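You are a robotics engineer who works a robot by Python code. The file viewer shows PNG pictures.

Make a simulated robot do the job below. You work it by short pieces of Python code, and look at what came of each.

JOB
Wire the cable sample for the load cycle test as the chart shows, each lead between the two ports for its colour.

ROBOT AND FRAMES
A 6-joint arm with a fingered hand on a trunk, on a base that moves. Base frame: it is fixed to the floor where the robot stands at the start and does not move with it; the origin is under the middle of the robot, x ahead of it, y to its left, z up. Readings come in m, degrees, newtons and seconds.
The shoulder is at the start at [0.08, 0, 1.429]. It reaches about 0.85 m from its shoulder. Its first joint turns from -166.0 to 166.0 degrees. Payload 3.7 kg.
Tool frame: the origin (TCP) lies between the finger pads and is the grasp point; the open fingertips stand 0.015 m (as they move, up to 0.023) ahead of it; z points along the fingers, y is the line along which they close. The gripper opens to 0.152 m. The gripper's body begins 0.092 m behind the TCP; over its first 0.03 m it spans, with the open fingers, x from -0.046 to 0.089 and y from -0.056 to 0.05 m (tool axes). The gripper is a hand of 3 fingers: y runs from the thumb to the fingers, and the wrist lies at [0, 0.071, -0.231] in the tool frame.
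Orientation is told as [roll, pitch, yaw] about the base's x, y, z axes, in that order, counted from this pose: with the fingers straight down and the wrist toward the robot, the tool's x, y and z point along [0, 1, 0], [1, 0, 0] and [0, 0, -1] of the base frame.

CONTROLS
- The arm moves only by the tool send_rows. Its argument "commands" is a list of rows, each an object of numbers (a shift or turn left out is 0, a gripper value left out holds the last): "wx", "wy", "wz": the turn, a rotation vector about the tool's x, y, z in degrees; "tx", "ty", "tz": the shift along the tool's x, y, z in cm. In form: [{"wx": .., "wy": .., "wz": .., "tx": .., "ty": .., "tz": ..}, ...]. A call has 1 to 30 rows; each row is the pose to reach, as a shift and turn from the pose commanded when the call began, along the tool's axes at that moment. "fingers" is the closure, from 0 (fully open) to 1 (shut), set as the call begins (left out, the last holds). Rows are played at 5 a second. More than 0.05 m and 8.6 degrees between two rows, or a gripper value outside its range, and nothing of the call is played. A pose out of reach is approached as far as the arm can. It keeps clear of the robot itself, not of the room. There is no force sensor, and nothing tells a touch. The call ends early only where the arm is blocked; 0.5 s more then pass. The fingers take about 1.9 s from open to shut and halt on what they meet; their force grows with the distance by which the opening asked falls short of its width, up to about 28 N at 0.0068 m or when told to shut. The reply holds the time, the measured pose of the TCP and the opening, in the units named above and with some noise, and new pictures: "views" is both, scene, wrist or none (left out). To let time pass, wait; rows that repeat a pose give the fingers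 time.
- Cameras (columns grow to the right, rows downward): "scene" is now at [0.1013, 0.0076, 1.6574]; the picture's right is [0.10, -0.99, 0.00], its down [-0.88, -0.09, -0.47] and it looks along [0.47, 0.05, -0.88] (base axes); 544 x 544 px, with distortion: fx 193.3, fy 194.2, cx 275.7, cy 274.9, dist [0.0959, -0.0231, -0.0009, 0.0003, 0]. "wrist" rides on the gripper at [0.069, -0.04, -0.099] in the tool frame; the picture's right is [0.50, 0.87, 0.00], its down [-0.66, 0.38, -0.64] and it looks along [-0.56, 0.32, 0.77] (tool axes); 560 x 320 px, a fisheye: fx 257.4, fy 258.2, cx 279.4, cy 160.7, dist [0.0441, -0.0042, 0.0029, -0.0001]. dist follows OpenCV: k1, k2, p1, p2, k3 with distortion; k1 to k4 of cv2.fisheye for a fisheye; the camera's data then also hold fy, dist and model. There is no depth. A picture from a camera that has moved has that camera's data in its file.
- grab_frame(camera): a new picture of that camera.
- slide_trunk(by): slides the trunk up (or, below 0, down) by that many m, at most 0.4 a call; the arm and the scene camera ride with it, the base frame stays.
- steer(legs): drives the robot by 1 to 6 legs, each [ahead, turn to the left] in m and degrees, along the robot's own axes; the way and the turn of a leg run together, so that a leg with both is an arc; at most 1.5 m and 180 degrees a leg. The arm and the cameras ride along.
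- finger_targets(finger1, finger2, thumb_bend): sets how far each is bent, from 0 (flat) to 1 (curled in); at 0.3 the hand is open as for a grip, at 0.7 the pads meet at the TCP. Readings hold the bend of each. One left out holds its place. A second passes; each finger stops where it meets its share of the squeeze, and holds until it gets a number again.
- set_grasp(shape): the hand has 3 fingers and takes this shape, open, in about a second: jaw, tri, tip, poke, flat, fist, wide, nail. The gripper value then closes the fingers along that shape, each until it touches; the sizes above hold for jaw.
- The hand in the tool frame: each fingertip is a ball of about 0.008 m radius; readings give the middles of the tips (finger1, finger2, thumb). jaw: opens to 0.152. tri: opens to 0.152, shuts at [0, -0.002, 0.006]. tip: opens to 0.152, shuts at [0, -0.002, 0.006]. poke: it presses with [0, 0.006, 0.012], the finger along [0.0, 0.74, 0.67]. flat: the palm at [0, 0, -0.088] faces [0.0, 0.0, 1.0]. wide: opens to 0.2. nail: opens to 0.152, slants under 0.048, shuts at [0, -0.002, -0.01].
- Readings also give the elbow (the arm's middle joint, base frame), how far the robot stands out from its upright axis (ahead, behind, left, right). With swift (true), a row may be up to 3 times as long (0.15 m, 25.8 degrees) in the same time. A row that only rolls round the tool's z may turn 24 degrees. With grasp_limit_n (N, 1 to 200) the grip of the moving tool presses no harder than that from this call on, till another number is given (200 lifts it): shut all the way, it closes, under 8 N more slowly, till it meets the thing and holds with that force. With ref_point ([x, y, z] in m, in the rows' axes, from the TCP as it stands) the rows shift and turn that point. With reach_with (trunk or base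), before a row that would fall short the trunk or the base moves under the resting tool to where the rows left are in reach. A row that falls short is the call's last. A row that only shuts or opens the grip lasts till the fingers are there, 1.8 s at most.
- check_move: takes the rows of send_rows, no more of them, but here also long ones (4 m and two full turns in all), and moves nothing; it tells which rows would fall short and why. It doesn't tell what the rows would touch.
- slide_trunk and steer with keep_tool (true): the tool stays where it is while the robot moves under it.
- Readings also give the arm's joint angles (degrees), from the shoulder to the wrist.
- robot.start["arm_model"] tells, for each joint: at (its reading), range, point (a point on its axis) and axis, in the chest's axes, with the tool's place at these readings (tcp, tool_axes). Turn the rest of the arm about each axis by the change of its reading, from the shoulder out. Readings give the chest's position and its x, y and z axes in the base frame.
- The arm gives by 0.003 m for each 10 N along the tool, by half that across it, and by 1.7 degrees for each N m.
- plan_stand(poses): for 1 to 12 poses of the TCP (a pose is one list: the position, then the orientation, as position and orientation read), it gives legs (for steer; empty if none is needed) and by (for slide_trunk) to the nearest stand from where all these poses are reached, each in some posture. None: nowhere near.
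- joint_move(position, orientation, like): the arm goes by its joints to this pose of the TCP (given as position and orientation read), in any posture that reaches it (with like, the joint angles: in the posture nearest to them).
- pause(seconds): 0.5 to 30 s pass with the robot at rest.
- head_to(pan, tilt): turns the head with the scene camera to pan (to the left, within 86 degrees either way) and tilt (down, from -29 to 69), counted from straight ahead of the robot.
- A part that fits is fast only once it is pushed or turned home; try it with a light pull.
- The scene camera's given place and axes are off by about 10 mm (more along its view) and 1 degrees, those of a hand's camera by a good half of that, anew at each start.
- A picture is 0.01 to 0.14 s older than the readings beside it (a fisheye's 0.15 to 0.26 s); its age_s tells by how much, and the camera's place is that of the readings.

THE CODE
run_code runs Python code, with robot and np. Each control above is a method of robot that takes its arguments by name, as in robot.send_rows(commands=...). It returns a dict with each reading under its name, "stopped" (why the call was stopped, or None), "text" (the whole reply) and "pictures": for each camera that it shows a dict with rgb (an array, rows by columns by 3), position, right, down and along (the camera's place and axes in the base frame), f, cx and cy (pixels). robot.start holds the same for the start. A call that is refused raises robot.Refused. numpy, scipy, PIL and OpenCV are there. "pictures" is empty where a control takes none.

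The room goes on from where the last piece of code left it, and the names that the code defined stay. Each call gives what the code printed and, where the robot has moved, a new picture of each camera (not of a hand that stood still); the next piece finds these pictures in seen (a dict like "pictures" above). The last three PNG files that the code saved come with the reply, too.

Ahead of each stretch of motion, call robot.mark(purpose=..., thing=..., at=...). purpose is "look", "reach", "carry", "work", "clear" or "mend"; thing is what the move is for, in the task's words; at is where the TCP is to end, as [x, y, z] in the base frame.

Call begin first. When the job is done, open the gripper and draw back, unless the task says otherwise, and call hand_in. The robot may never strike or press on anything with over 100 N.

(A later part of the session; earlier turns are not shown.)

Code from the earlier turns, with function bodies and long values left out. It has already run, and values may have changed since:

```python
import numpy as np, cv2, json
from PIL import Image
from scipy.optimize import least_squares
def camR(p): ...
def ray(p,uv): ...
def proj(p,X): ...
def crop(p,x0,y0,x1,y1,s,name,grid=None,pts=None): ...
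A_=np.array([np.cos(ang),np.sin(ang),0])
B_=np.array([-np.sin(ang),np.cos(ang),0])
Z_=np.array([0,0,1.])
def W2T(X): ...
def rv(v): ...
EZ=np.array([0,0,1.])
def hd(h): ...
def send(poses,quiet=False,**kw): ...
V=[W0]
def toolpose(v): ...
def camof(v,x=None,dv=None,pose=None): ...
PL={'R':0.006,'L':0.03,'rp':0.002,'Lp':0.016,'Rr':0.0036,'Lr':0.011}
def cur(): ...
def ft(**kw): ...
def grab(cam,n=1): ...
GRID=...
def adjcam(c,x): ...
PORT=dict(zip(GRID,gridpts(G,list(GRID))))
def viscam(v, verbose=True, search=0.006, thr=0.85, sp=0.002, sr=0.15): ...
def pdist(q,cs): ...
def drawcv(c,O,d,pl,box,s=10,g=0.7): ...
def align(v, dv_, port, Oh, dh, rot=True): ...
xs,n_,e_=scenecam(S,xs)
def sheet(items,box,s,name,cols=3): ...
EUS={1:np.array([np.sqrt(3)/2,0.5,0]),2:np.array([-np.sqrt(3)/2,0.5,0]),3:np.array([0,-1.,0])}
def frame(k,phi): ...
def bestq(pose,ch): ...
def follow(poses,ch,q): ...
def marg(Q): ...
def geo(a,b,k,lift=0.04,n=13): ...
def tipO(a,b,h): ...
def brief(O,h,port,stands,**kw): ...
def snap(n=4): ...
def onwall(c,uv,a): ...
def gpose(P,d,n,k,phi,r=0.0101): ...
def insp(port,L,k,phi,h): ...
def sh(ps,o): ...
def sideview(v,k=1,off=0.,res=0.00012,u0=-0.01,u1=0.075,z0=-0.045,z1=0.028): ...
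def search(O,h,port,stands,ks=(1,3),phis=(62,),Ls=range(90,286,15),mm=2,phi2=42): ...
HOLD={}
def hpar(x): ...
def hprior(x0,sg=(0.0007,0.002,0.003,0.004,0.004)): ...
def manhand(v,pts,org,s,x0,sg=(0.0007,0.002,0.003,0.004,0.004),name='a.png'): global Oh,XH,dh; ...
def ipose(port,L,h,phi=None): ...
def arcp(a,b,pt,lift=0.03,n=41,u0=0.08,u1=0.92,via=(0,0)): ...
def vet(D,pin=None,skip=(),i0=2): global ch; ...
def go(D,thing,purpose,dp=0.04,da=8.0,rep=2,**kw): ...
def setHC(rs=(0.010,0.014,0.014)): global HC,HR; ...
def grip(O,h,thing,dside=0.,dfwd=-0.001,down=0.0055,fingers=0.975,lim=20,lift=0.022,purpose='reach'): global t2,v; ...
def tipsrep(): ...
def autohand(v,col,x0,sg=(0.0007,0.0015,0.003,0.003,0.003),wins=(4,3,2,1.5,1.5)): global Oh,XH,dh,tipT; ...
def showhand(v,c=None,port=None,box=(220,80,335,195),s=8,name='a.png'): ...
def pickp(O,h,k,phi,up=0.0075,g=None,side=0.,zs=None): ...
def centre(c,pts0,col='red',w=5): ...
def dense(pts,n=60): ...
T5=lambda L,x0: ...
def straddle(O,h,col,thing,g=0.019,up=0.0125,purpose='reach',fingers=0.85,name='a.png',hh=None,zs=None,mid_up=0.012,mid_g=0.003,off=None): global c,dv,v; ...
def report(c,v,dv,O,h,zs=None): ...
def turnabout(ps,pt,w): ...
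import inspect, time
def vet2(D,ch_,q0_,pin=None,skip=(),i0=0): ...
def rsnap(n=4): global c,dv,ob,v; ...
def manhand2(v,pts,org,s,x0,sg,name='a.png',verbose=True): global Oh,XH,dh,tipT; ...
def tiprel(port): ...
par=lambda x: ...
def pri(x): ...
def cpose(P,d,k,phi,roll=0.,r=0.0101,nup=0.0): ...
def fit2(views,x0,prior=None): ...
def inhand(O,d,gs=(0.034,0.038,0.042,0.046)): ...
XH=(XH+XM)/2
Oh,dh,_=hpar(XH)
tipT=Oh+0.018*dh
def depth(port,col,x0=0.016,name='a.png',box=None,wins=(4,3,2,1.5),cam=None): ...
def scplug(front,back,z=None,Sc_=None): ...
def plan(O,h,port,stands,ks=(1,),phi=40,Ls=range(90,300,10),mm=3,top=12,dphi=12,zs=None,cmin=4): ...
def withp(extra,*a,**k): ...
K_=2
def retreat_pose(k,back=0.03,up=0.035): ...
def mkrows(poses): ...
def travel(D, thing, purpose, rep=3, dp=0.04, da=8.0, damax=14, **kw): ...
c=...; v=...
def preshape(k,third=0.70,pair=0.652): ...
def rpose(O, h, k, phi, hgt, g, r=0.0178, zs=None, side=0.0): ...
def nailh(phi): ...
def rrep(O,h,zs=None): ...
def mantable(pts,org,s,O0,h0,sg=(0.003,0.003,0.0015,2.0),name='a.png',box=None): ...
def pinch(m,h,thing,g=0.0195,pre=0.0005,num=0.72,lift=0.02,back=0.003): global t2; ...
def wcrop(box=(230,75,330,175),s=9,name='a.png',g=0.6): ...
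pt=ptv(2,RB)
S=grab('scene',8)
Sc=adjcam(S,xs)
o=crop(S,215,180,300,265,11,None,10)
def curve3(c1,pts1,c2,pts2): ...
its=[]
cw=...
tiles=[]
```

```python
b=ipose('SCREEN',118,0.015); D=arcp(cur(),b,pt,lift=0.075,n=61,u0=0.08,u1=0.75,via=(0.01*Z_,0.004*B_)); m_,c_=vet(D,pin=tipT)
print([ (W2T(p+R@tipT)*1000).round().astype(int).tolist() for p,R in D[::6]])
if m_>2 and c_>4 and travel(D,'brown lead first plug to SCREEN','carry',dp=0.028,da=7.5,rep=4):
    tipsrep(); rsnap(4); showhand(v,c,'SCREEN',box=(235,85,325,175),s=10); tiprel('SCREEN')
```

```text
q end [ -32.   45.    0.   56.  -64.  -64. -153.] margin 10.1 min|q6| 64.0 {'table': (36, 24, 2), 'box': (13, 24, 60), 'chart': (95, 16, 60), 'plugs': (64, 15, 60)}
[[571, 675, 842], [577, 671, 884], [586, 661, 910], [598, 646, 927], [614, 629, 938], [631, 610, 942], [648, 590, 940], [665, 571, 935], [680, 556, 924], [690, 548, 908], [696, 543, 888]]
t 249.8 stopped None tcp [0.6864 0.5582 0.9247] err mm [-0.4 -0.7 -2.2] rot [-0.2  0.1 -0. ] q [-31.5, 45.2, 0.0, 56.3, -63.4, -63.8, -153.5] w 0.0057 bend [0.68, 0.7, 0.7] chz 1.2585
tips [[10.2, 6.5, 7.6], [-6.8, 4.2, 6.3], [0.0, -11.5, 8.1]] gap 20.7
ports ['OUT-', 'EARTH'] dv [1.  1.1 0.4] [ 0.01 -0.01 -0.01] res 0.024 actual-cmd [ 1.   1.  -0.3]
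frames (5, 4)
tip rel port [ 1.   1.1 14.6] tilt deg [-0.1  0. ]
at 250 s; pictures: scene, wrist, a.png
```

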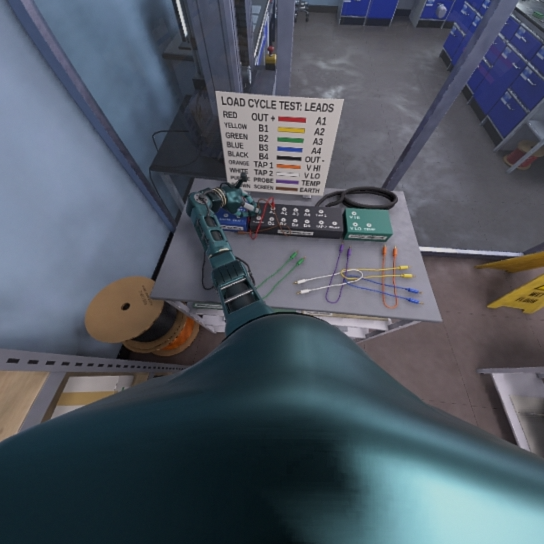

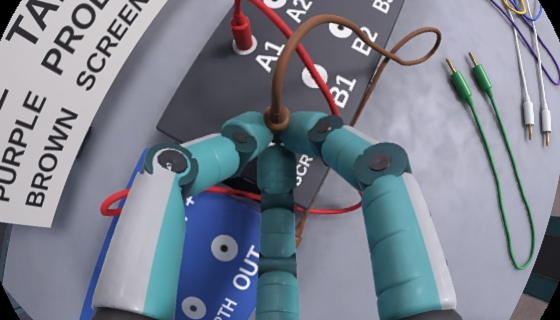

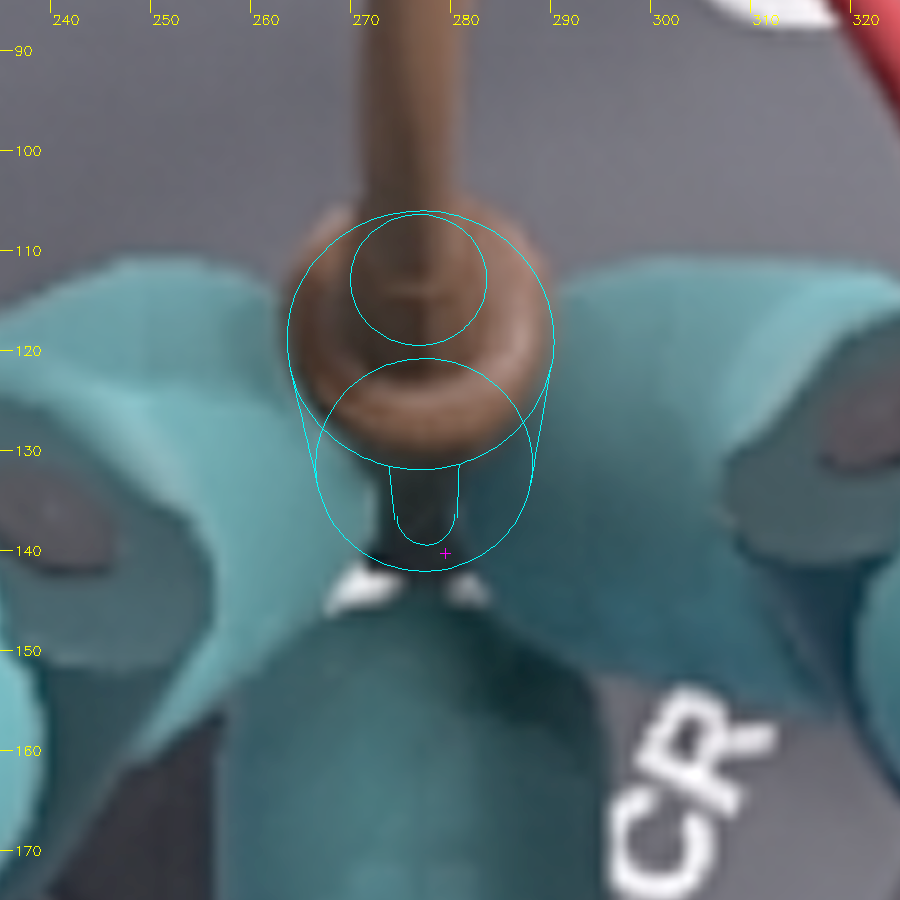

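```python
rsnap(8); c,dv,ob=viscam(v,thr=0.6); print({k:u.round(1) for k,u in ob.items()})
o=crop(v,255,120,300,155,20,None,5); o=(255*(o/255.)**0.5).astype(np.uint8); u=proj(c,PORT['SCREEN'])[0]; print(u); Image.fromarray(o).save('a.png')
o=crop(v,170,0,370,120,5,None,20)
for k in PORT:
    u=proj(c,PORT[k])[0]; cv2.drawMarker(o,(int((u[0]-170)*5),int(u[1]*5)),(255,0,255),cv2.MARKER_CROSS,10,1)
Image.fromarray(o).save('b.png')
```

```text
ports ['OUT-', 'EARTH'] dv [1.  1.1 0.4] [ 0.01 -0.01 -0.01] res 0.027 actual-cmd [ 1.   1.  -0.3]
frames (8, 8)
ports ['OUT-', 'EARTH'] dv [1.  1.1 0.4] [ 0.01 -0.01 -0.01] res 0.027 actual-cmd [ 1.   1.  -0.3]
{'OUT-': array([223.7, 247.7]), 'EARTH': array([193.2, 307.6])}
[279.5929 140.305 ]
at 250 s; pictures: a.png, b.png
```

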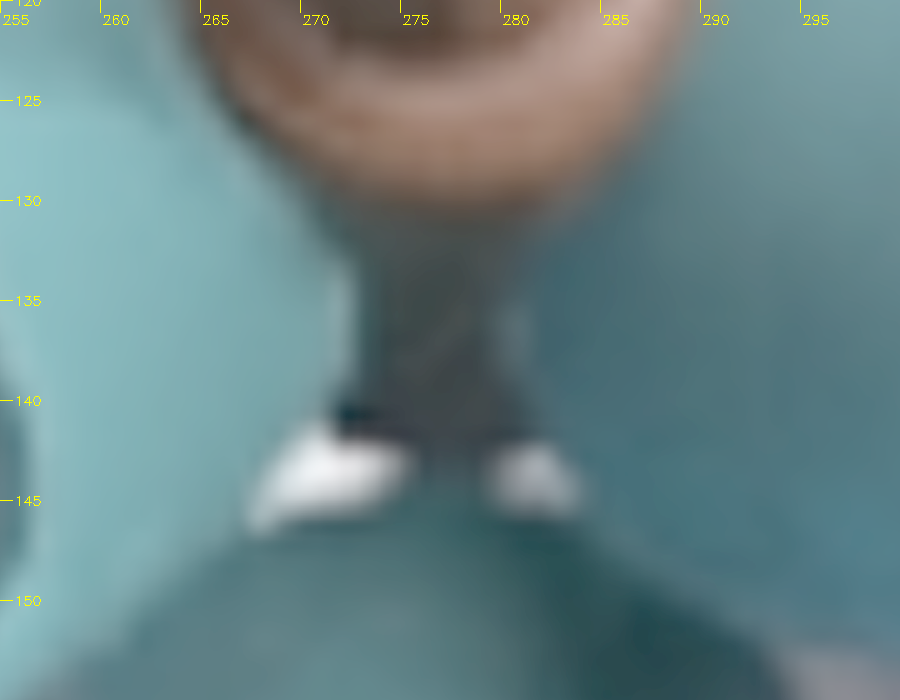

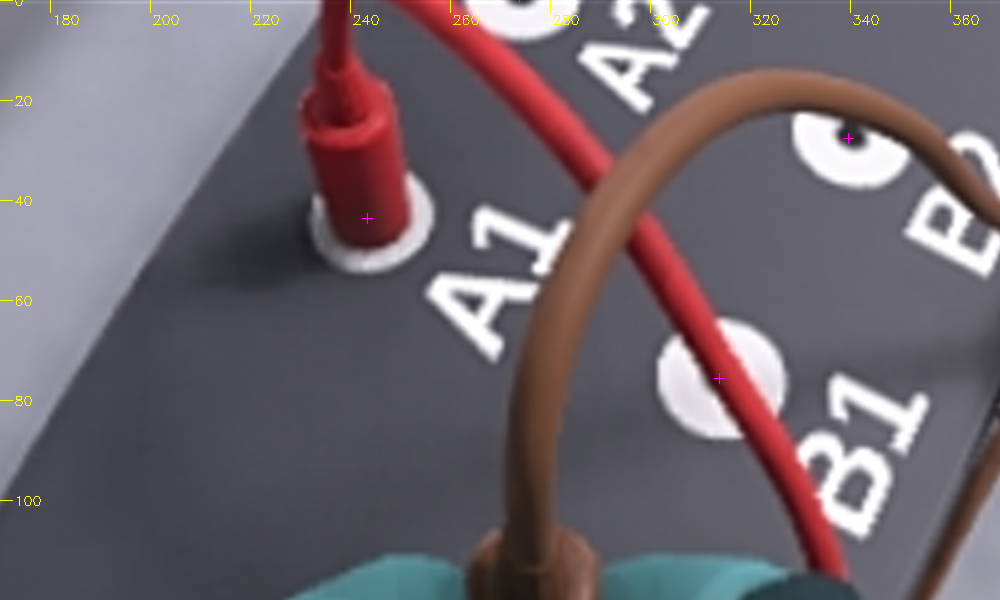

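```python
pts={'back':[(281,330),(551,325),(420,457),(328,420),(510,420),(320,222),(510,218)],'front':[(420,577),(367,563)]}
manhand2(v,pts,(235,85),10,(-0.0002,-0.0055,0.020,0.0,0.0),(0.001,0.002,0.001,0.01,0.0015),name=None); tiprel('SCREEN')
F=align(v,dv,'SCREEN',Oh,dh); print(vet([F(0.006),F(0.002),F(-0.005),F(-0.011)],i0=0))
robot.mark(purpose='carry',thing='brown lead first plug into SCREEN',at=F(-0.004)[0].tolist())
send([F(0.009),F(0.004),F(0.001),F(-0.002),F(-0.004),F(-0.004),F(-0.004)]); tipsrep(); rsnap(4); tiprel('SCREEN')
o=showhand(v,c,'SCREEN',box=(235,85,325,175),s=10)
```

```text
manfit [-0.4 -5.4 18.  -0.2 -0.1  1.7] sd [0.2 0.2 0.8 0.5 1.  0.5] rms 0.43
tip rel port [ 0.7  2.3 16.2] tilt deg [-1.  2.]
q end [ -32.   45.    0.   49.  -69.  -61. -146.] margin 21.9 min|q6| 61.0 {'table': (53, 8, 3), 'box': (0, 8, 3), 'chart': (97, 16, 0), 'plugs': (47, 16, 3)}
(np.float64(21.949182792035742), 0)
t 251.3 stopped None tcp [0.6859 0.5579 0.9067] err mm [0.4 0.  0.7] rot [-0.  -0.3  0.1] q [-32.2, 44.6, 0.0, 51.7, -68.5, -61.9, -147.9] w 0.0057 bend [0.68, 0.7, 0.7] chz 1.2586
tips [[10.2, 6.5, 7.6], [-6.8, 4.2, 6.3], [0.0, -11.5, 8.1]] gap 20.7
ports ['OUT-'] dv [-0.5  2.9  0.9] [ 0.01 -0.01  0.  ] res 0.036 actual-cmd [-0.   2.   1.8]
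frames (4, 4)
tip rel port [-0.8  1.1 -1.8] tilt deg [0.4 0.1]
at 251 s; pictures: scene, wrist, a.png
```

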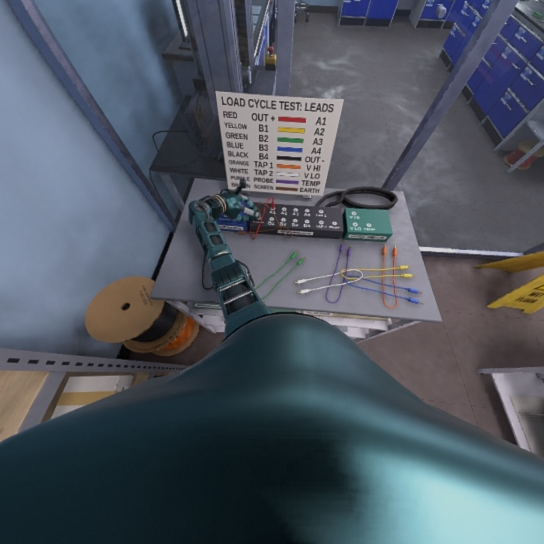

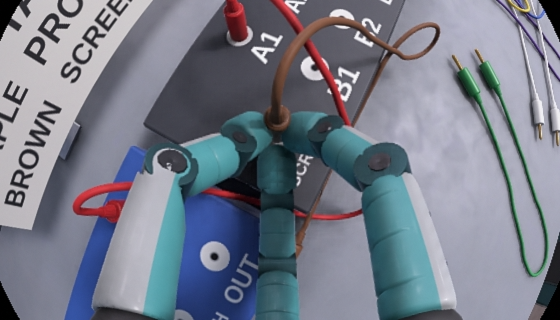

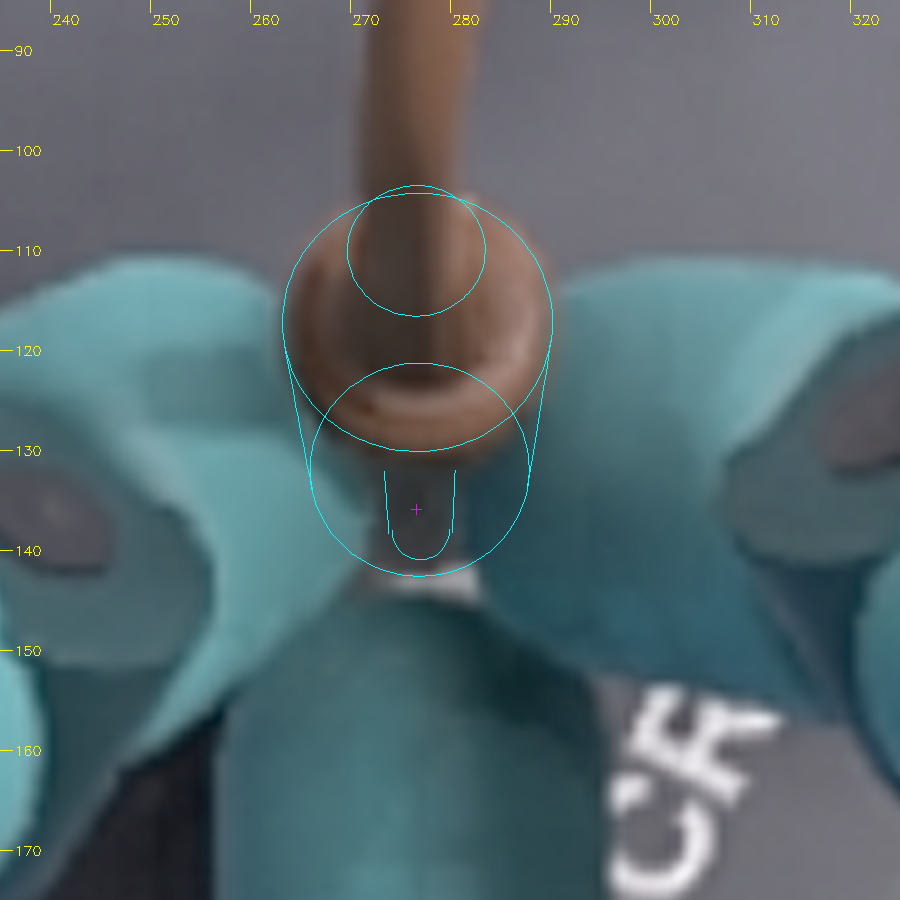

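```python
from scipy.ndimage import map_coordinates
def viscam2(v,verbose=True,sp=0.002,sr=0.15,wins=(7,4,2.5,1.5),x0=None):
    I=v['rgb'].astype(np.float32); Wt=I.min(2); sat=(I.max(2)-I.min(2))/(I.max(2)+10); th=np.linspace(0,2*np.pi,36,endpoint=False)
    U=np.outer(np.cos(th),A_)+np.outer(np.sin(th),B_); z=np.zeros(6) if x0 is None else x0.copy(); c0=camof(v); ks=[]
    for k in GRID:
        Xc=(PORT[k]-c0['position'])@camR(c0); uv=proj(c0,PORT[k])[0]
        if Xc[2]>0.02 and -10<uv[0]<570 and -10<uv[1]<330 and np.linalg.norm(Xc)<0.42 and (c0['position']-PORT[k])[2]/np.linalg.norm(Xc)>0.15: ks.append(k)
    if not ks: print('no ports'); return c0,z,{}
    X=np.vstack([PORT[k]+0.00985*U for k in ks]); X2=np.vstack([PORT[k]+0.0105*U for k in ks]); X3=np.vstack([PORT[k]+0.00985*np.roll(U,1,0) for k in ks]); K=np.repeat(np.arange(len(ks)),36)
    S_=lambda A,P:map_coordinates(A,[P[...,1],P[...,0]],order=1,mode='nearest')
    for w in wins:
        cc=camof(v,dv=z); uv=proj(cc,X); t=proj(cc,X3)-proj(cc,X.reshape(-1,36,3)[:,np.r_[1:36,0]].reshape(-1,3)); n=np.c_[t[:,1],-t[:,0]]; n/=np.linalg.norm(n,axis=1)[:,None]; n*=np.sign(((proj(cc,X2)-uv)*n).sum(1))[:,None]
        os_=np.arange(-w,w+0.01,0.25); Pp=uv[:,None]+os_[None,:,None]*n[:,None]
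        g=S_(Wt,Pp-0.7*n[:,None])-S_(Wt,Pp+0.7*n[:,None]); i=g.argmax(1); ar=np.arange(len(i)); ii=np.clip(i,1,len(os_)-2)
        o=os_[i]+0.25*np.clip(0.5*(g[ar,ii-1]-g[ar,ii+1])/np.minimum(g[ar,ii-1]-2*g[ar,ii]+g[ar,ii+1],-1e-6),-1,1); E=uv+o[:,None]*n
        wi,wo=S_(Wt,E-1.6*n),S_(Wt,E+1.8*n); ro,go,bo=[S_(I[...,j],E+2.2*n) for j in range(3)]; ri,gi,bi=[S_(I[...,j],E-1.6*n) for j in range(3)]
        bx=np.array([1 if ks[j] in('OUT+','OUT-','EARTH') else 2 if ks[j] in('VHI','VLO','TEMP') else 0 for j in K]); so=S_(sat,E+2.2*n)
        okc=np.where(bx==0,so<0.22,np.where(bx==1,(bo>ro*1.25)&(bo>go*1.15),(go>ro*1.1)))
        ok=(i>0)&(i<len(os_)-1)&(wi>wo*1.35+8)&(S_(sat,E-1.6*n)<0.2)&okc&(E[:,0]>3)&(E[:,0]<556)&(E[:,1]>3)&(E[:,1]<316)&(np.hypot(E[:,0]-280,E[:,1]-160)<290)
        if ok.sum()<8: print('too few ring points'); return c0,np.zeros(6),{}
        s=least_squares(lambda y:np.r_[(((proj(camof(v,dv=y[:6]),X[ok])-E[ok])*n[ok]).sum(1)+y[6])/0.6,y[:3]/sp,y[3:6]/np.radians(sr),y[6]/0.4],np.r_[z,0],x_scale=np.r_[[0.001]*6,1],loss='cauchy' if w<5 else 'soft_l1',f_scale=2.0,max_nfev=20); z=s.x[:6]
    r_=s.fun[:ok.sum()]*0.6; good=np.abs(r_)<0.6; ob={k:int((good&(K[ok]==j)).sum()) for j,k in enumerate(ks) if (good&(K[ok]==j)).sum()>2}
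    if verbose: print('rings',ob,'dv',(W2T(z[:3])*1000).round(1),np.degrees(z[3:]).round(2),'med',np.median(np.abs(r_)).round(2),'actual-cmd',(W2T(toolpose(v)[0]+z[:3]-v['cmd'][0])*1000).round(1))
    return camof(v,dv=z),z,ob
t0=time.time()
for w in (V[-3],V[-2],V[-1],V[84],V[87],V[79]):
    viscam(w); viscam2(w)
print(time.time()-t0)
c,dv,ob=viscam2(v); tiprel('SCREEN')
```

```text
ports ['OUT-', 'EARTH'] dv [1.  1.1 0.4] [ 0.01 -0.01 -0.01] res 0.024 actual-cmd [ 1.   1.  -0.3]
rings {'B1': 27, 'B2': 19, 'A1': 25, 'A2': 7, 'OUT-': 36, 'EARTH': 28} dv [1.2 1.3 0.1] [-0.05 -0.05  0.04] med 0.1 actual-cmd [ 1.2  1.2 -0.7]
ports ['OUT-', 'EARTH'] dv [1.  1.1 0.4] [ 0.01 -0.01 -0.01] res 0.027 actual-cmd [ 1.   1.  -0.3]
rings {'B1': 27, 'B2': 19, 'A1': 25, 'A2': 7, 'OUT-': 36, 'EARTH': 28} dv [1.2 1.3 0.1] [-0.05 -0.04  0.04] med 0.1 actual-cmd [ 1.2  1.2 -0.7]
ports ['OUT-'] dv [-0.5  2.9  0.9] [ 0.01 -0.01  0.  ] res 0.036 actual-cmd [-0.   2.   1.8]
rings {'B1': 21, 'B2': 24, 'A1': 26, 'OUT-': 36, 'EARTH': 8} dv [-0.2  2.8  1.2] [-0.   -0.05  0.11] med 0.1 actual-cmd [0.2 1.9 2.2]
ports ['B2', 'A2'] dv [ 2.8 -3.9  0.6] [-0.02  0.01  0.03] res 0.072 actual-cmd [ 2.3 -4.3  1. ]
rings {'B1': 19, 'B2': 36, 'B3': 26, 'A1': 34, 'A2': 36, 'OUT-': 16, 'OUT+': 27} dv [ 2.8 -3.8  0.4] [0.15 0.11 0.25] med 0.16 actual-cmd [ 2.3 -4.1  0.8]
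ports ['B3', 'A2', 'A3'] dv [ 3.2 -3.6 -1.4] [-0.   -0.02  0.39] res 0.261 actual-cmd [ 2.8 -5.5  7.6]
rings {'SCREEN': 35, 'B2': 22, 'B3': 26, 'A1': 17, 'A2': 36, 'A3': 17} dv [ 3.2 -3.4 -1.6] [0.11 0.1  0.35] med 0.2 actual-cmd [ 2.8 -5.3  7.4]
ports ['SCREEN', 'B3', 'B4', 'TAP2', 'PROBE', 'VLO', 'TEMP', 'A2', 'A3', 'A4', 'TAP1', 'OUT-'] dv [1.1 0.2 1.4] [-0.03  0.02  0.01] res 0.039 actual-cmd [1.2 1.  1.5]
rings {'SCREEN': 36, 'B1': 7, 'B2': 20, 'B3': 36, 'B4': 36, 'TAP2': 36, 'PROBE': 36, 'A1': 35, 'A2': 36, 'A3': 36, 'A4': 36, 'TAP1': 36, 'OUT-': 34} dv [1.1 0.2 1.5] [-0.02  0.02  0.01] med 0.11 actual-cmd [1.2 1.  1.5]
1.2169592380523682
rings {'B1': 21, 'B2': 24, 'A1': 26, 'OUT-': 36, 'EARTH': 8} dv [-0.2  2.8  1.2] [-0.   -0.05  0.11] med 0.1 actual-cmd [0.2 1.9 2.2]
tip rel port [-0.5  1.  -1.4] tilt deg [0.5 0.1]
at 251 s; pictures: none, as the robot has not moved
```

```python
viscam1=viscam; viscam=lambda v,verbose=True,**k: viscam2(v,verbose)
o_=0.0004*A_-0.0009*B_
send([F(-0.0065,o_),F(-0.009,o_),F(-0.009,o_),F(-0.009,o_)]); tipsrep(); rsnap(4); tiprel('SCREEN')
o=showhand(v,c,'SCREEN',box=(235,85,325,175),s=10)
```

```text
t 252.3 stopped None tcp [0.6844 0.5569 0.9008] err mm [-1.5 -0.1 -0.2] rot [ 0.  -0.3  0.1] q [-32.1, 44.6, 0.0, 50.5, -68.9, -61.5, -146.8] w 0.0056 bend [0.68, 0.7, 0.7] chz 1.2586
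tips [[9.3, 6.1, 7.1], [-6.8, 4.2, 6.3], [0.0, -11.5, 8.1]] gap 19.9
rings {'B1': 20, 'B2': 24, 'A1': 26, 'OUT-': 36, 'EARTH': 4} dv [1.2 1.8 0.3] [ 0.03 -0.04  0.08] med 0.09 actual-cmd [-0.3  2.3  1.6]
frames (6, 4)
tip rel port [-0.6  0.4 -7. ] tilt deg [0.4 0.1]
at 252 s; pictures: scene, wrist, a.png
```

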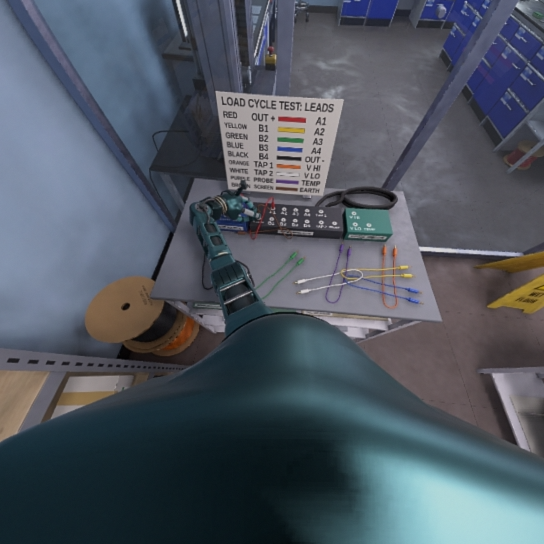

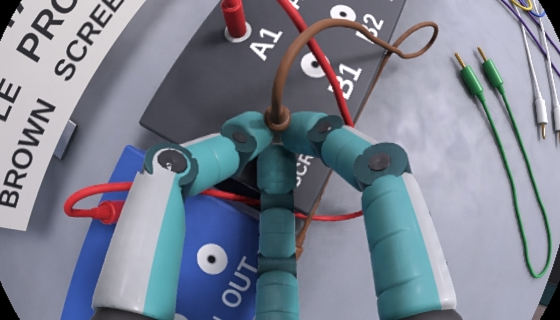

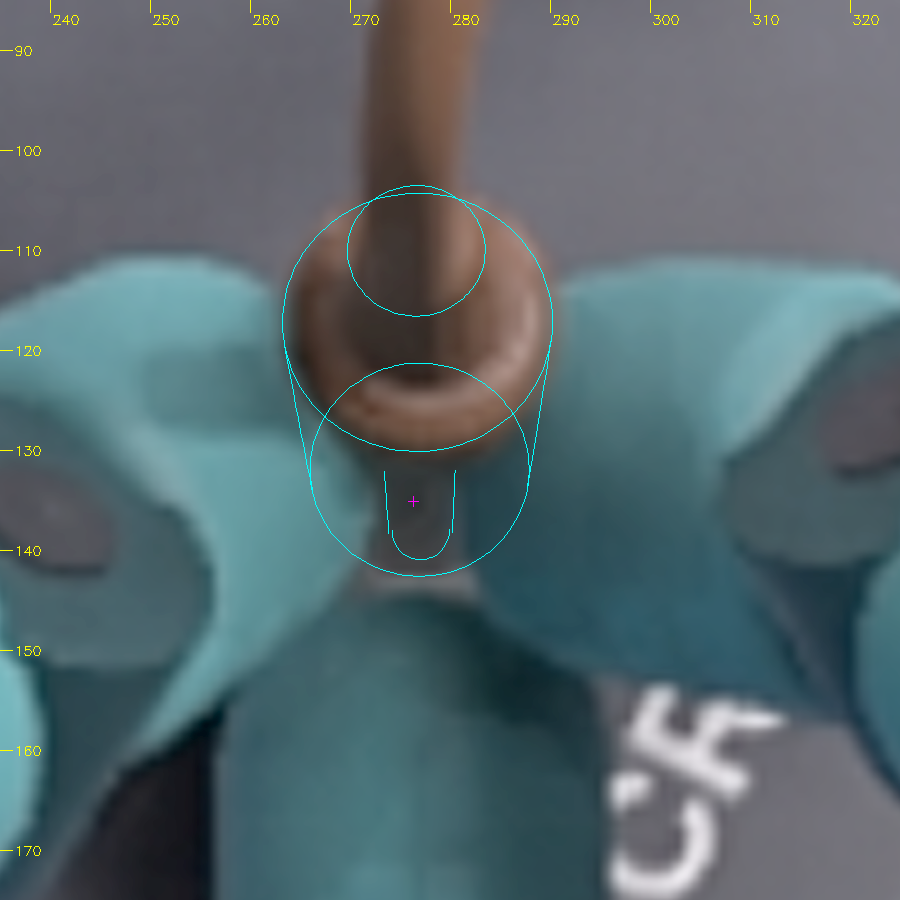

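```python
def upr(ps,deg,Pt=None):
    # stand the hand more upright about the pinch axis
    p,R=ps; Pt=(Oh-XH[2]*dh) if Pt is None else Pt; ax=np.cross(R@EZ,-Z_); s_=R@frame(HOLD['k'],HOLD['phi'])[:,0]; s_=s_*np.sign(s_@ax); Rn=rv(np.radians(deg)*s_)@R
    return p+R@Pt-Rn@Pt,Rn
D=[upr(F(-0.011,o_),3),upr(F(-0.013,o_),6),upr(F(-0.015,o_),9),upr(F(-0.017,o_),11)]; vet(D,i0=0)
robot.mark(purpose='work',thing='brown lead first plug into SCREEN',at=D[-1][0].tolist())
send(D+[D[-1]]*2); tipsrep(); rsnap(4); tiprel('SCREEN')
def tipsport(port):
    p,R=toolpose(v); t_=np.array(v['r']['fingertips']); X=W2T(p+dv[:3]+t_@R.T-PORT[port])*1000; print('tip centres rel port',X.round(1).tolist(),'pair mid',X[[i for i in range(3) if i!=K_-1]].mean(0).round(1))
tipsport('SCREEN')
Image.fromarray(drawcv(c,PORT['SCREEN']+0.007*Z_,-Z_,PL,np.array([235,85,325,175]),10)).save('a.png')
```

```text
q end [ -29.   45.    0.   57.  -54.  -63. -154.] margin 18.4 min|q6| 62.0 {'table': (54, 6, 3), 'box': (1, 6, 3), 'chart': (92, 16, 3), 'plugs': (49, 16, 0)}
t 253.6 stopped None tcp [0.6859 0.5559 0.9005] err mm [-0.2 -0.7  3.9] rot [-0.4 -0.2 -0.1] q [-29.2, 44.9, 0.0, 56.9, -54.8, -63.5, -153.6] w 0.0044 bend [0.68, 0.7, 0.7] chz 1.2582
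tips [[9.3, 6.1, 7.1], [-6.8, 4.2, 6.3], [0.0, -11.1, 8.4]] gap 19.6
rings {'B1': 17, 'A1': 23, 'OUT-': 36, 'EARTH': 24} dv [-0.3  1.1 -0.2] [ 0.08 -0.03  0.03] med 0.1 actual-cmd [0.1 2.6 5.1]
frames (5, 4)
tip rel port [ -3.5   6.5 -10.8] tilt deg [-4.6  9.3]
tip centres rel port [[-14.3, 4.5, 26.0], [-10.8, 18.6, 18.7], [3.5, 12.6, 25.3]] pair mid [-5.4  8.6 25.6]
at 254 s; pictures: scene, wrist, a.png
```

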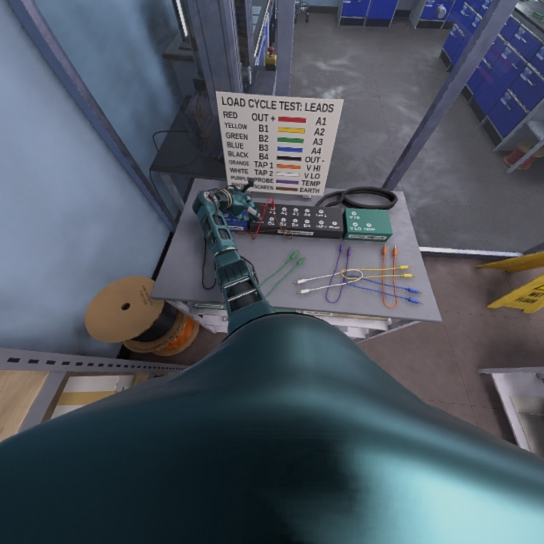

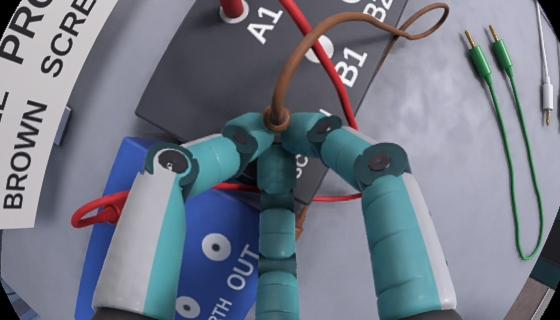

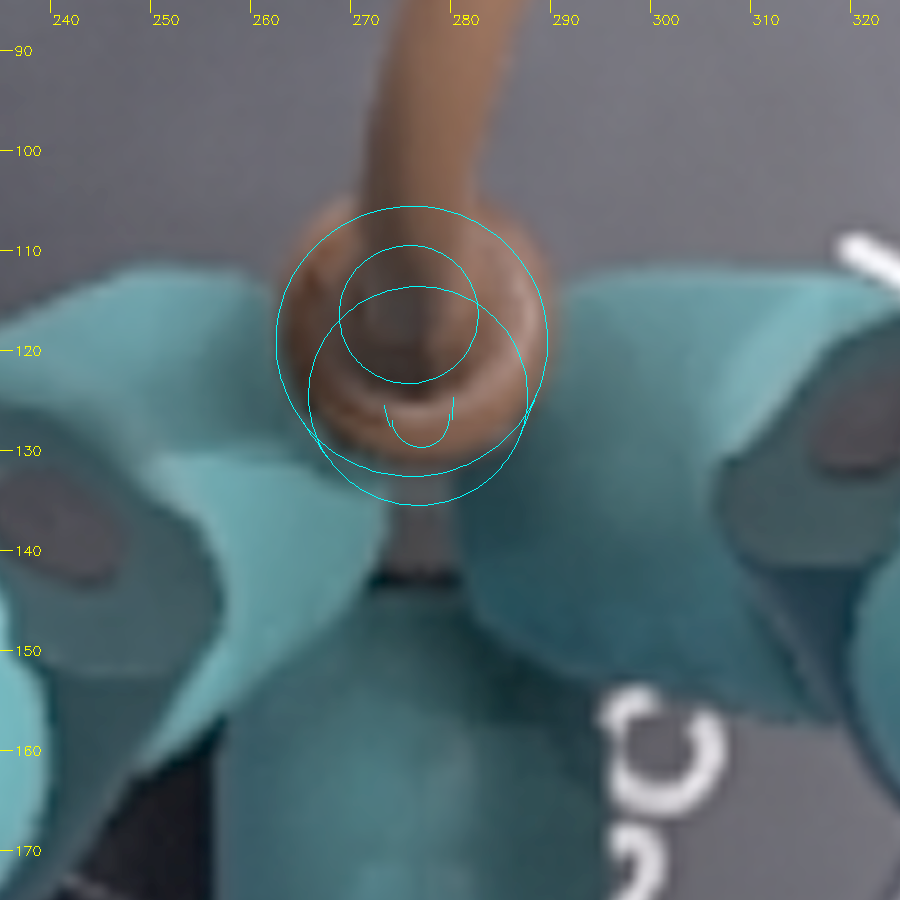

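```python
o2=o_-0.0005*hd(118)
D=[upr(F(-0.0195,o2),12),upr(F(-0.022,o2),13),upr(F(-0.0245,o2),14)]; vet(D,i0=0)
send(D+[D[-1]]*3); tipsrep(); rsnap(4); tipsport('SCREEN')
Image.fromarray(drawcv(c,PORT['SCREEN']+0.000*Z_,-Z_,PL,np.array([235,85,325,175]),10)).save('a.png')
```

```text
q end [ -28.   45.    0.   57.  -51.  -63. -154.] margin 17.9 min|q6| 63.0 {'table': (48, 6, 2), 'box': (-6, 6, 2), 'chart': (91, 16, 1), 'plugs': (49, 16, 1)}
t 255.2 stopped None tcp [0.6842 0.5592 0.8927] err mm [-2.2  3.2  2.7] rot [ 0.1 -0.2  0.1] q [-28.2, 44.6, 0.0, 57.9, -50.8, -63.6, -154.4] w 0.0004 bend [0.7, 0.7, 0.7] chz 1.2594
tips [[8.0, 4.2, 5.6], [-6.8, 4.2, 6.3], [0.3, -9.1, 6.8]] gap 15.4
rings {'SCREEN': 4, 'B1': 15, 'A1': 11, 'OUT-': 36, 'EARTH': 26, 'OUT+': 6} dv [0.5 1.7 1.7] [ 0.07 -0.04  0.01] med 0.09 actual-cmd [-1.8  4.8  4.4]
frames (9, 2)
tip centres rel port [[-14.3, 8.2, 19.4], [-12.6, 20.7, 11.7], [-0.5, 14.8, 18.5]] pair mid [-7.4 11.5 19. ]
at 255 s; pictures: scene, wrist, a.png
```

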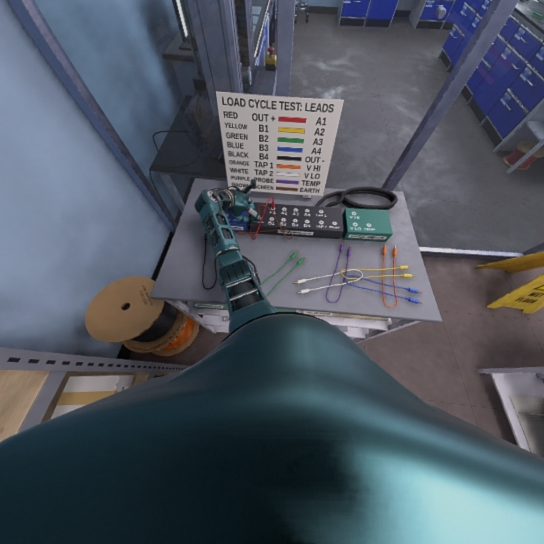

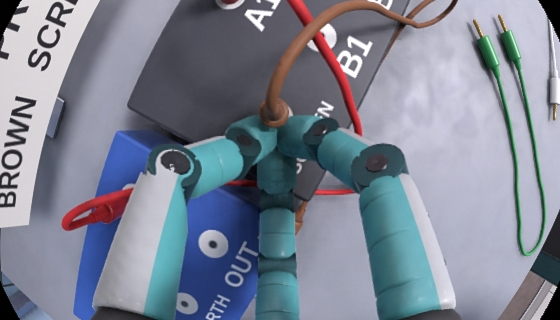

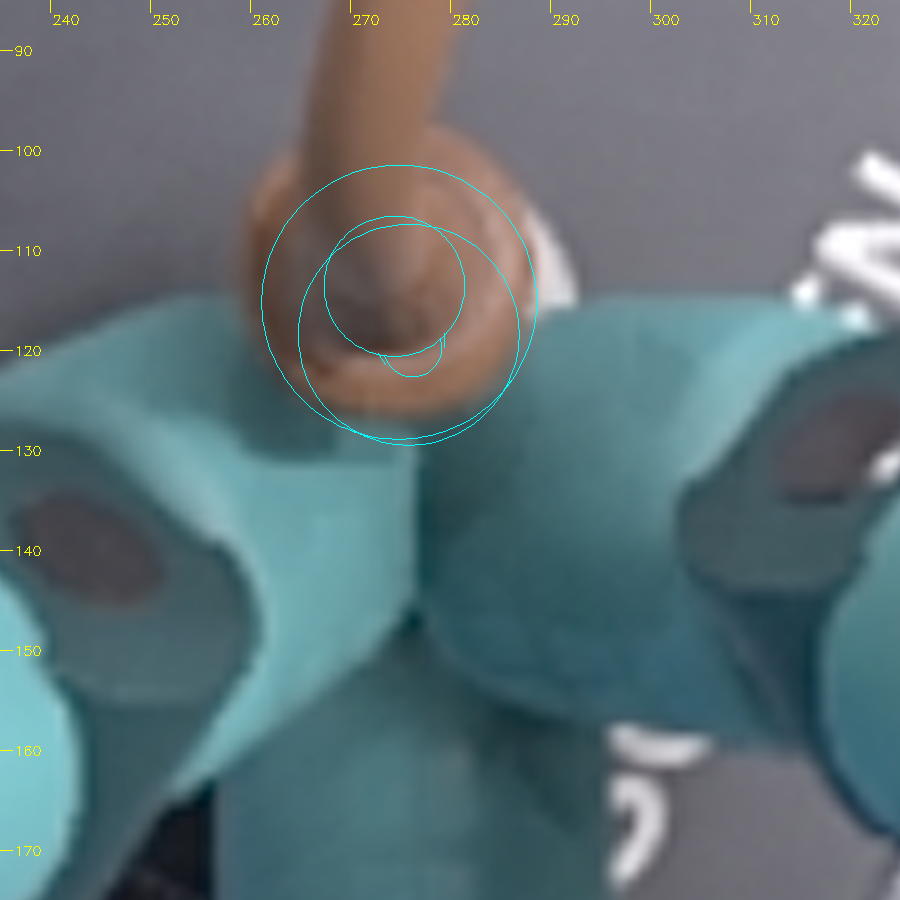

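```python
def tpose(port,L,k,phi,hgt,off=np.zeros(3),nof=0.):
    # closed pair's pad line on the port's axis, hgt above the ring
    n=hd(L); R=np.array([np.cross(n,-Z_),n,-Z_]).T@frame(k,phi).T
    return PORT[port]+hgt*Z_+nof*n-off-R@(-0.00505*EUS[k]+0.007*EZ),R
LL=118; off=0.0004*A_+0.002*B_+0.0005*Z_; tg=tpose('SCREEN',LL,2,38,0.047,off)
p_,R_=cur(); m1=(p_+0.012*Z_,R_); m2=(tg[0]-0.006*Z_+0.004*hd(LL),tg[1]); setHC((0.018,0.018,0.018)); vet([m1,m2,tg,tpose('SCREEN',LL,2,38,0.036,off)],i0=0)
robot.mark(purpose='reach',thing='top of brown plug in SCREEN',at=tg[0].tolist())
ft(finger1=0.65,thumb_bend=0.65); send([m1,m1],quiet=True); send([m2,tg,tg,tg],fingers=0.865); tipsrep(); rsnap(4); tipsport('SCREEN')
Image.fromarray(drawcv(c,PORT['SCREEN']+0.007*Z_,-Z_,PL,np.array([235,85,325,175]),10)).save('a.png')
```

```text
q end [ -28.   45.    0.   58.  -54.  -63. -156.] margin 14.3 min|q6| 63.0 {'table': (54, 6, 0), 'box': (1, 6, 0), 'chart': (84, 16, 2), 'plugs': (53, 16, 0)}
t 256.5 stopped None tcp [0.6862 0.5549 0.8919] err mm [-0.2 -1.   1.9] rot [ 0.  -0.2 -0.1] q [-27.9, 44.7, 0.0, 57.8, -50.8, -63.4, -154.6] w 0.0157 bend [0.66, 0.7, 0.65] chz 1.2594
tips r,z [(0.0168, 0.0051), (0.009, 0.0053), (0.0181, 0.006)]
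t 258.4 stopped None tcp [0.6911 0.5473 0.9205] err mm [-0.3 -0.7 -1.4] rot [ 0.1 -0.1 -0. ] q [-28.1, 45.2, 0.0, 60.5, -53.3, -64.7, -157.9] w 0.0206 bend [0.65, 0.65, 0.65] chz 1.2585
tips [[15.8, 9.4, 5.9], [-15.7, 9.2, 5.5], [-0.6, -19.3, 5.6]] gap 33.1
rings {'SCREEN': 20, 'B1': 17, 'B2': 36, 'A1': 25, 'OUT-': 36, 'EARTH': 36} dv [-0.3  1.   0.8] [ 0.04 -0.05  0.1 ] med 0.08 actual-cmd [0.9 1.1 0.1]
frames (9, 3)
tip centres rel port [[-12.5, -10.5, 49.8], [-8.6, 16.1, 33.5], [16.6, 5.1, 50.3]] pair mid [ 2.  -2.7 50. ]
code50:6: RuntimeWarning: invalid value encountered in arccos
  t0=np.arccos(R/rho); return [proj(c,O+np.outer(np.linspace(z0,z1,12),d)+R*(np.cos(t0)*e1+sg*np.sin(t0)*e2)) for sg in(1,-1)]
code50:22: RuntimeWarning: invalid value encountered in cast
  for cv in cs: cv2.polylines(o,[np.round((cv-box[:2])*s).astype(np.int32)],False,(0,255,255),1)
at 258 s; pictures: scene, wrist, a.png
```

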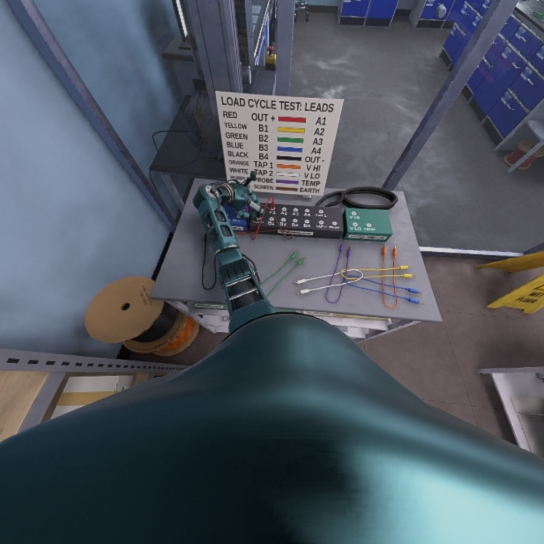

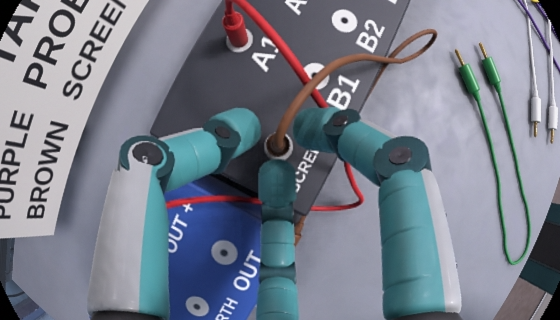

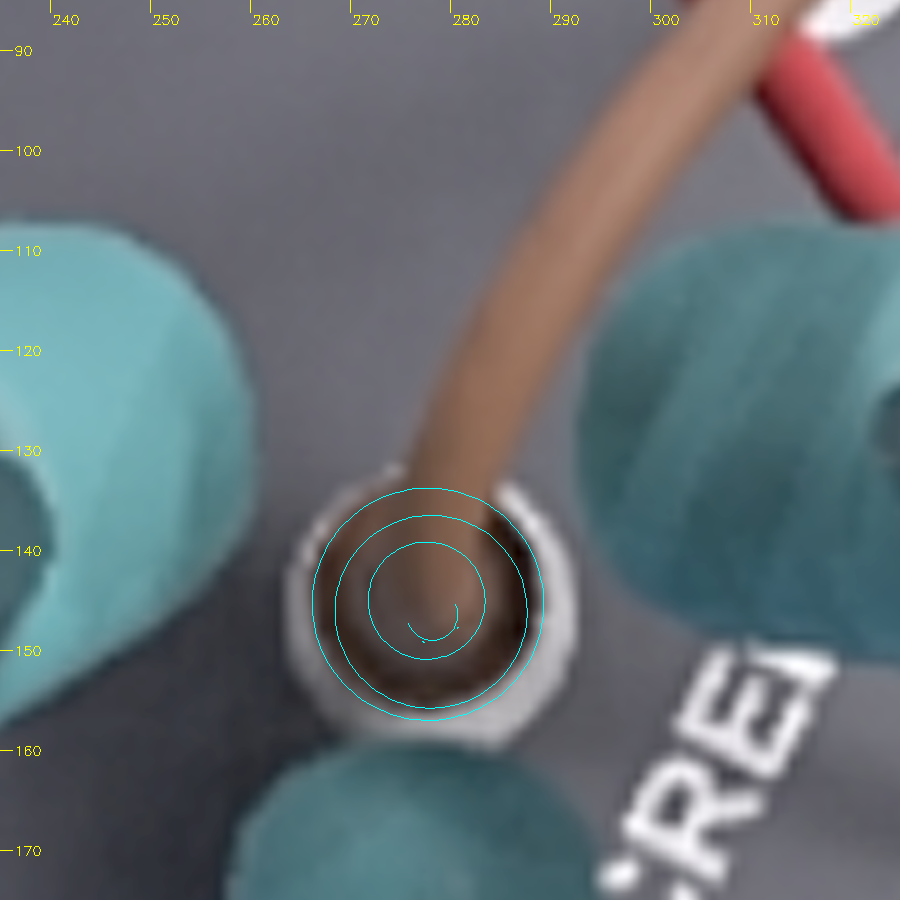

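```python
T_=lambda hh:tpose('SCREEN',LL,2,38,hh,off)
robot.mark(purpose='work',thing='press brown plug home in SCREEN',at=T_(0.0295)[0].tolist())
ft(finger1=0.705,thumb_bend=0.705); tipsrep()
send([T_(x_) for x_ in (0.043,0.039,0.035,0.032,0.0295,0.0295,0.0295,0.0295)]); tipsrep(); rsnap(4); tipsport('SCREEN')
Image.fromarray(drawcv(c,PORT['SCREEN'],-Z_,PL,np.array([235,85,325,175]),10)).save('a.png')
```

```text
t 259.5 stopped None tcp [0.6913 0.5464 0.9207] err mm [-0.  -1.6 -1.2] rot [-0.  -0.2 -0. ] q [-28.1, 45.2, 0.0, 60.5, -53.3, -64.8, -158.0] w 0.0004 bend [0.69, 0.65, 0.7] chz 1.2586
tips r,z [(0.0096, 0.0071), (0.0182, 0.0055), (0.0073, 0.006)]
tips [[8.3, 4.8, 7.1], [-15.7, 9.2, 5.5], [-0.1, -7.3, 6.0]] gap 14.8
t 261.6 stopped None tcp [0.6922 0.5445 0.9045] err mm [ 0.9 -3.5  0.1] rot [ 0.1 -0.2 -0. ] q [-28.0, 44.9, 0.0, 57.8, -54.6, -62.8, -155.3] w 0.0017 bend [0.68, 0.64, 0.69] chz 1.2588
tips [[8.3, 4.8, 7.1], [-17.5, 10.0, 6.4], [-0.1, -10.8, 5.7]] gap 17.8
rings {'SCREEN': 4, 'B1': 18, 'B2': 30, 'A1': 25, 'OUT-': 36, 'EARTH': 14} dv [0.8 2.9 0.8] [ 0.08 -0.07  0.06] med 0.1 actual-cmd [ 1.7 -1.1  2.1]
frames (4, 4)
tip centres rel port [[-6.1, -6.9, 30.9], [-8.1, 14.8, 16.1], [9.3, 1.8, 32.3]] pair mid [ 1.6 -2.5 31.6]
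at 262 s; pictures: scene, wrist, a.png
```

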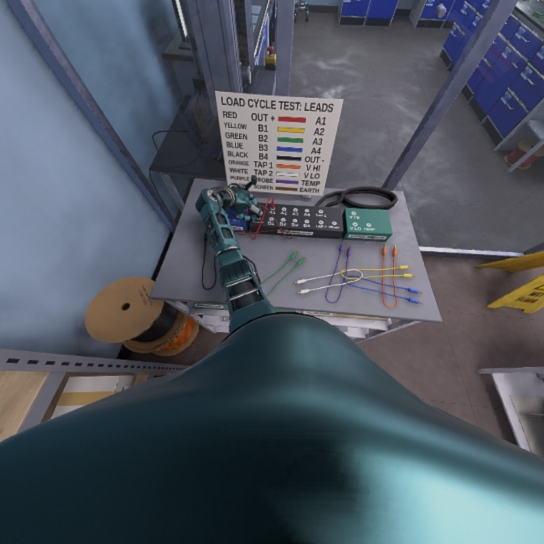

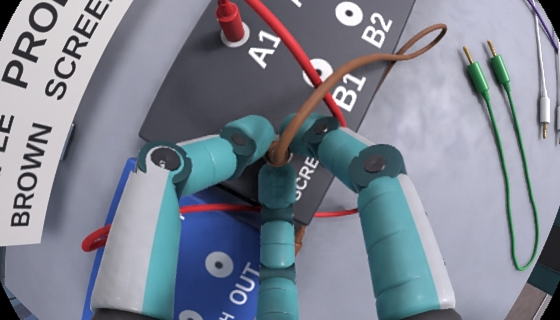

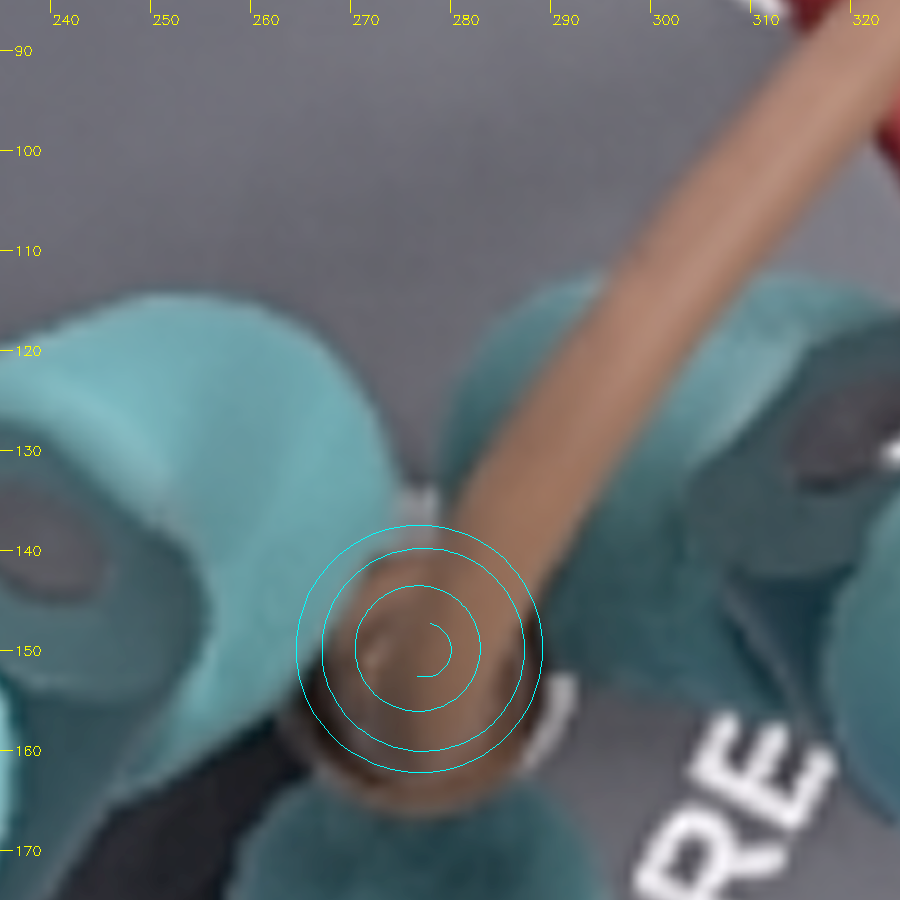

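```python
NOF=0.0042
T_=lambda hh:tpose('SCREEN',LL,2,38,hh,off,nof=NOF)
robot.mark(purpose='mend',thing='top of brown plug in SCREEN',at=T_(0.048)[0].tolist())
p_,R_=cur(); send([(p_+0.002*hd(LL),R_),(p_+0.003*hd(LL)+0.004*Z_,R_),T_(0.042),T_(0.048),T_(0.048),T_(0.048)],fingers=0.865); tipsrep(); rsnap(4); tipsport('SCREEN')
Image.fromarray(drawcv(c,PORT['SCREEN']+0.007*Z_,-Z_,PL,np.array([235,85,325,175]),10)).save('a.png')
```

```text
t 262.8 stopped None tcp [0.6894 0.5504 0.921 ] err mm [ 0.1 -1.3 -1.9] rot [ 0.2 -0.1  0.1] q [-28.6, 45.2, 0.0, 60.7, -53.4, -65.2, -157.9] w 0.0207 bend [0.65, 0.65, 0.64] chz 1.2585
tips [[15.9, 8.9, 6.3], [-15.7, 9.0, 6.0], [-0.8, -19.6, 6.8]] gap 33.0
rings {'SCREEN': 30, 'B1': 16, 'B2': 36, 'A1': 25, 'OUT-': 36, 'EARTH': 36} dv [0.3 2.5 1. ] [ 0.11 -0.04  0.06] med 0.11 actual-cmd [0.9 1.3 0.2]
frames (7, 4)
tip centres rel port [[-13.9, -6.9, 50.8], [-10.2, 19.8, 34.2], [15.3, 8.5, 50.4]] pair mid [ 0.7  0.8 50.6]
at 263 s; pictures: scene, wrist, a.png
```

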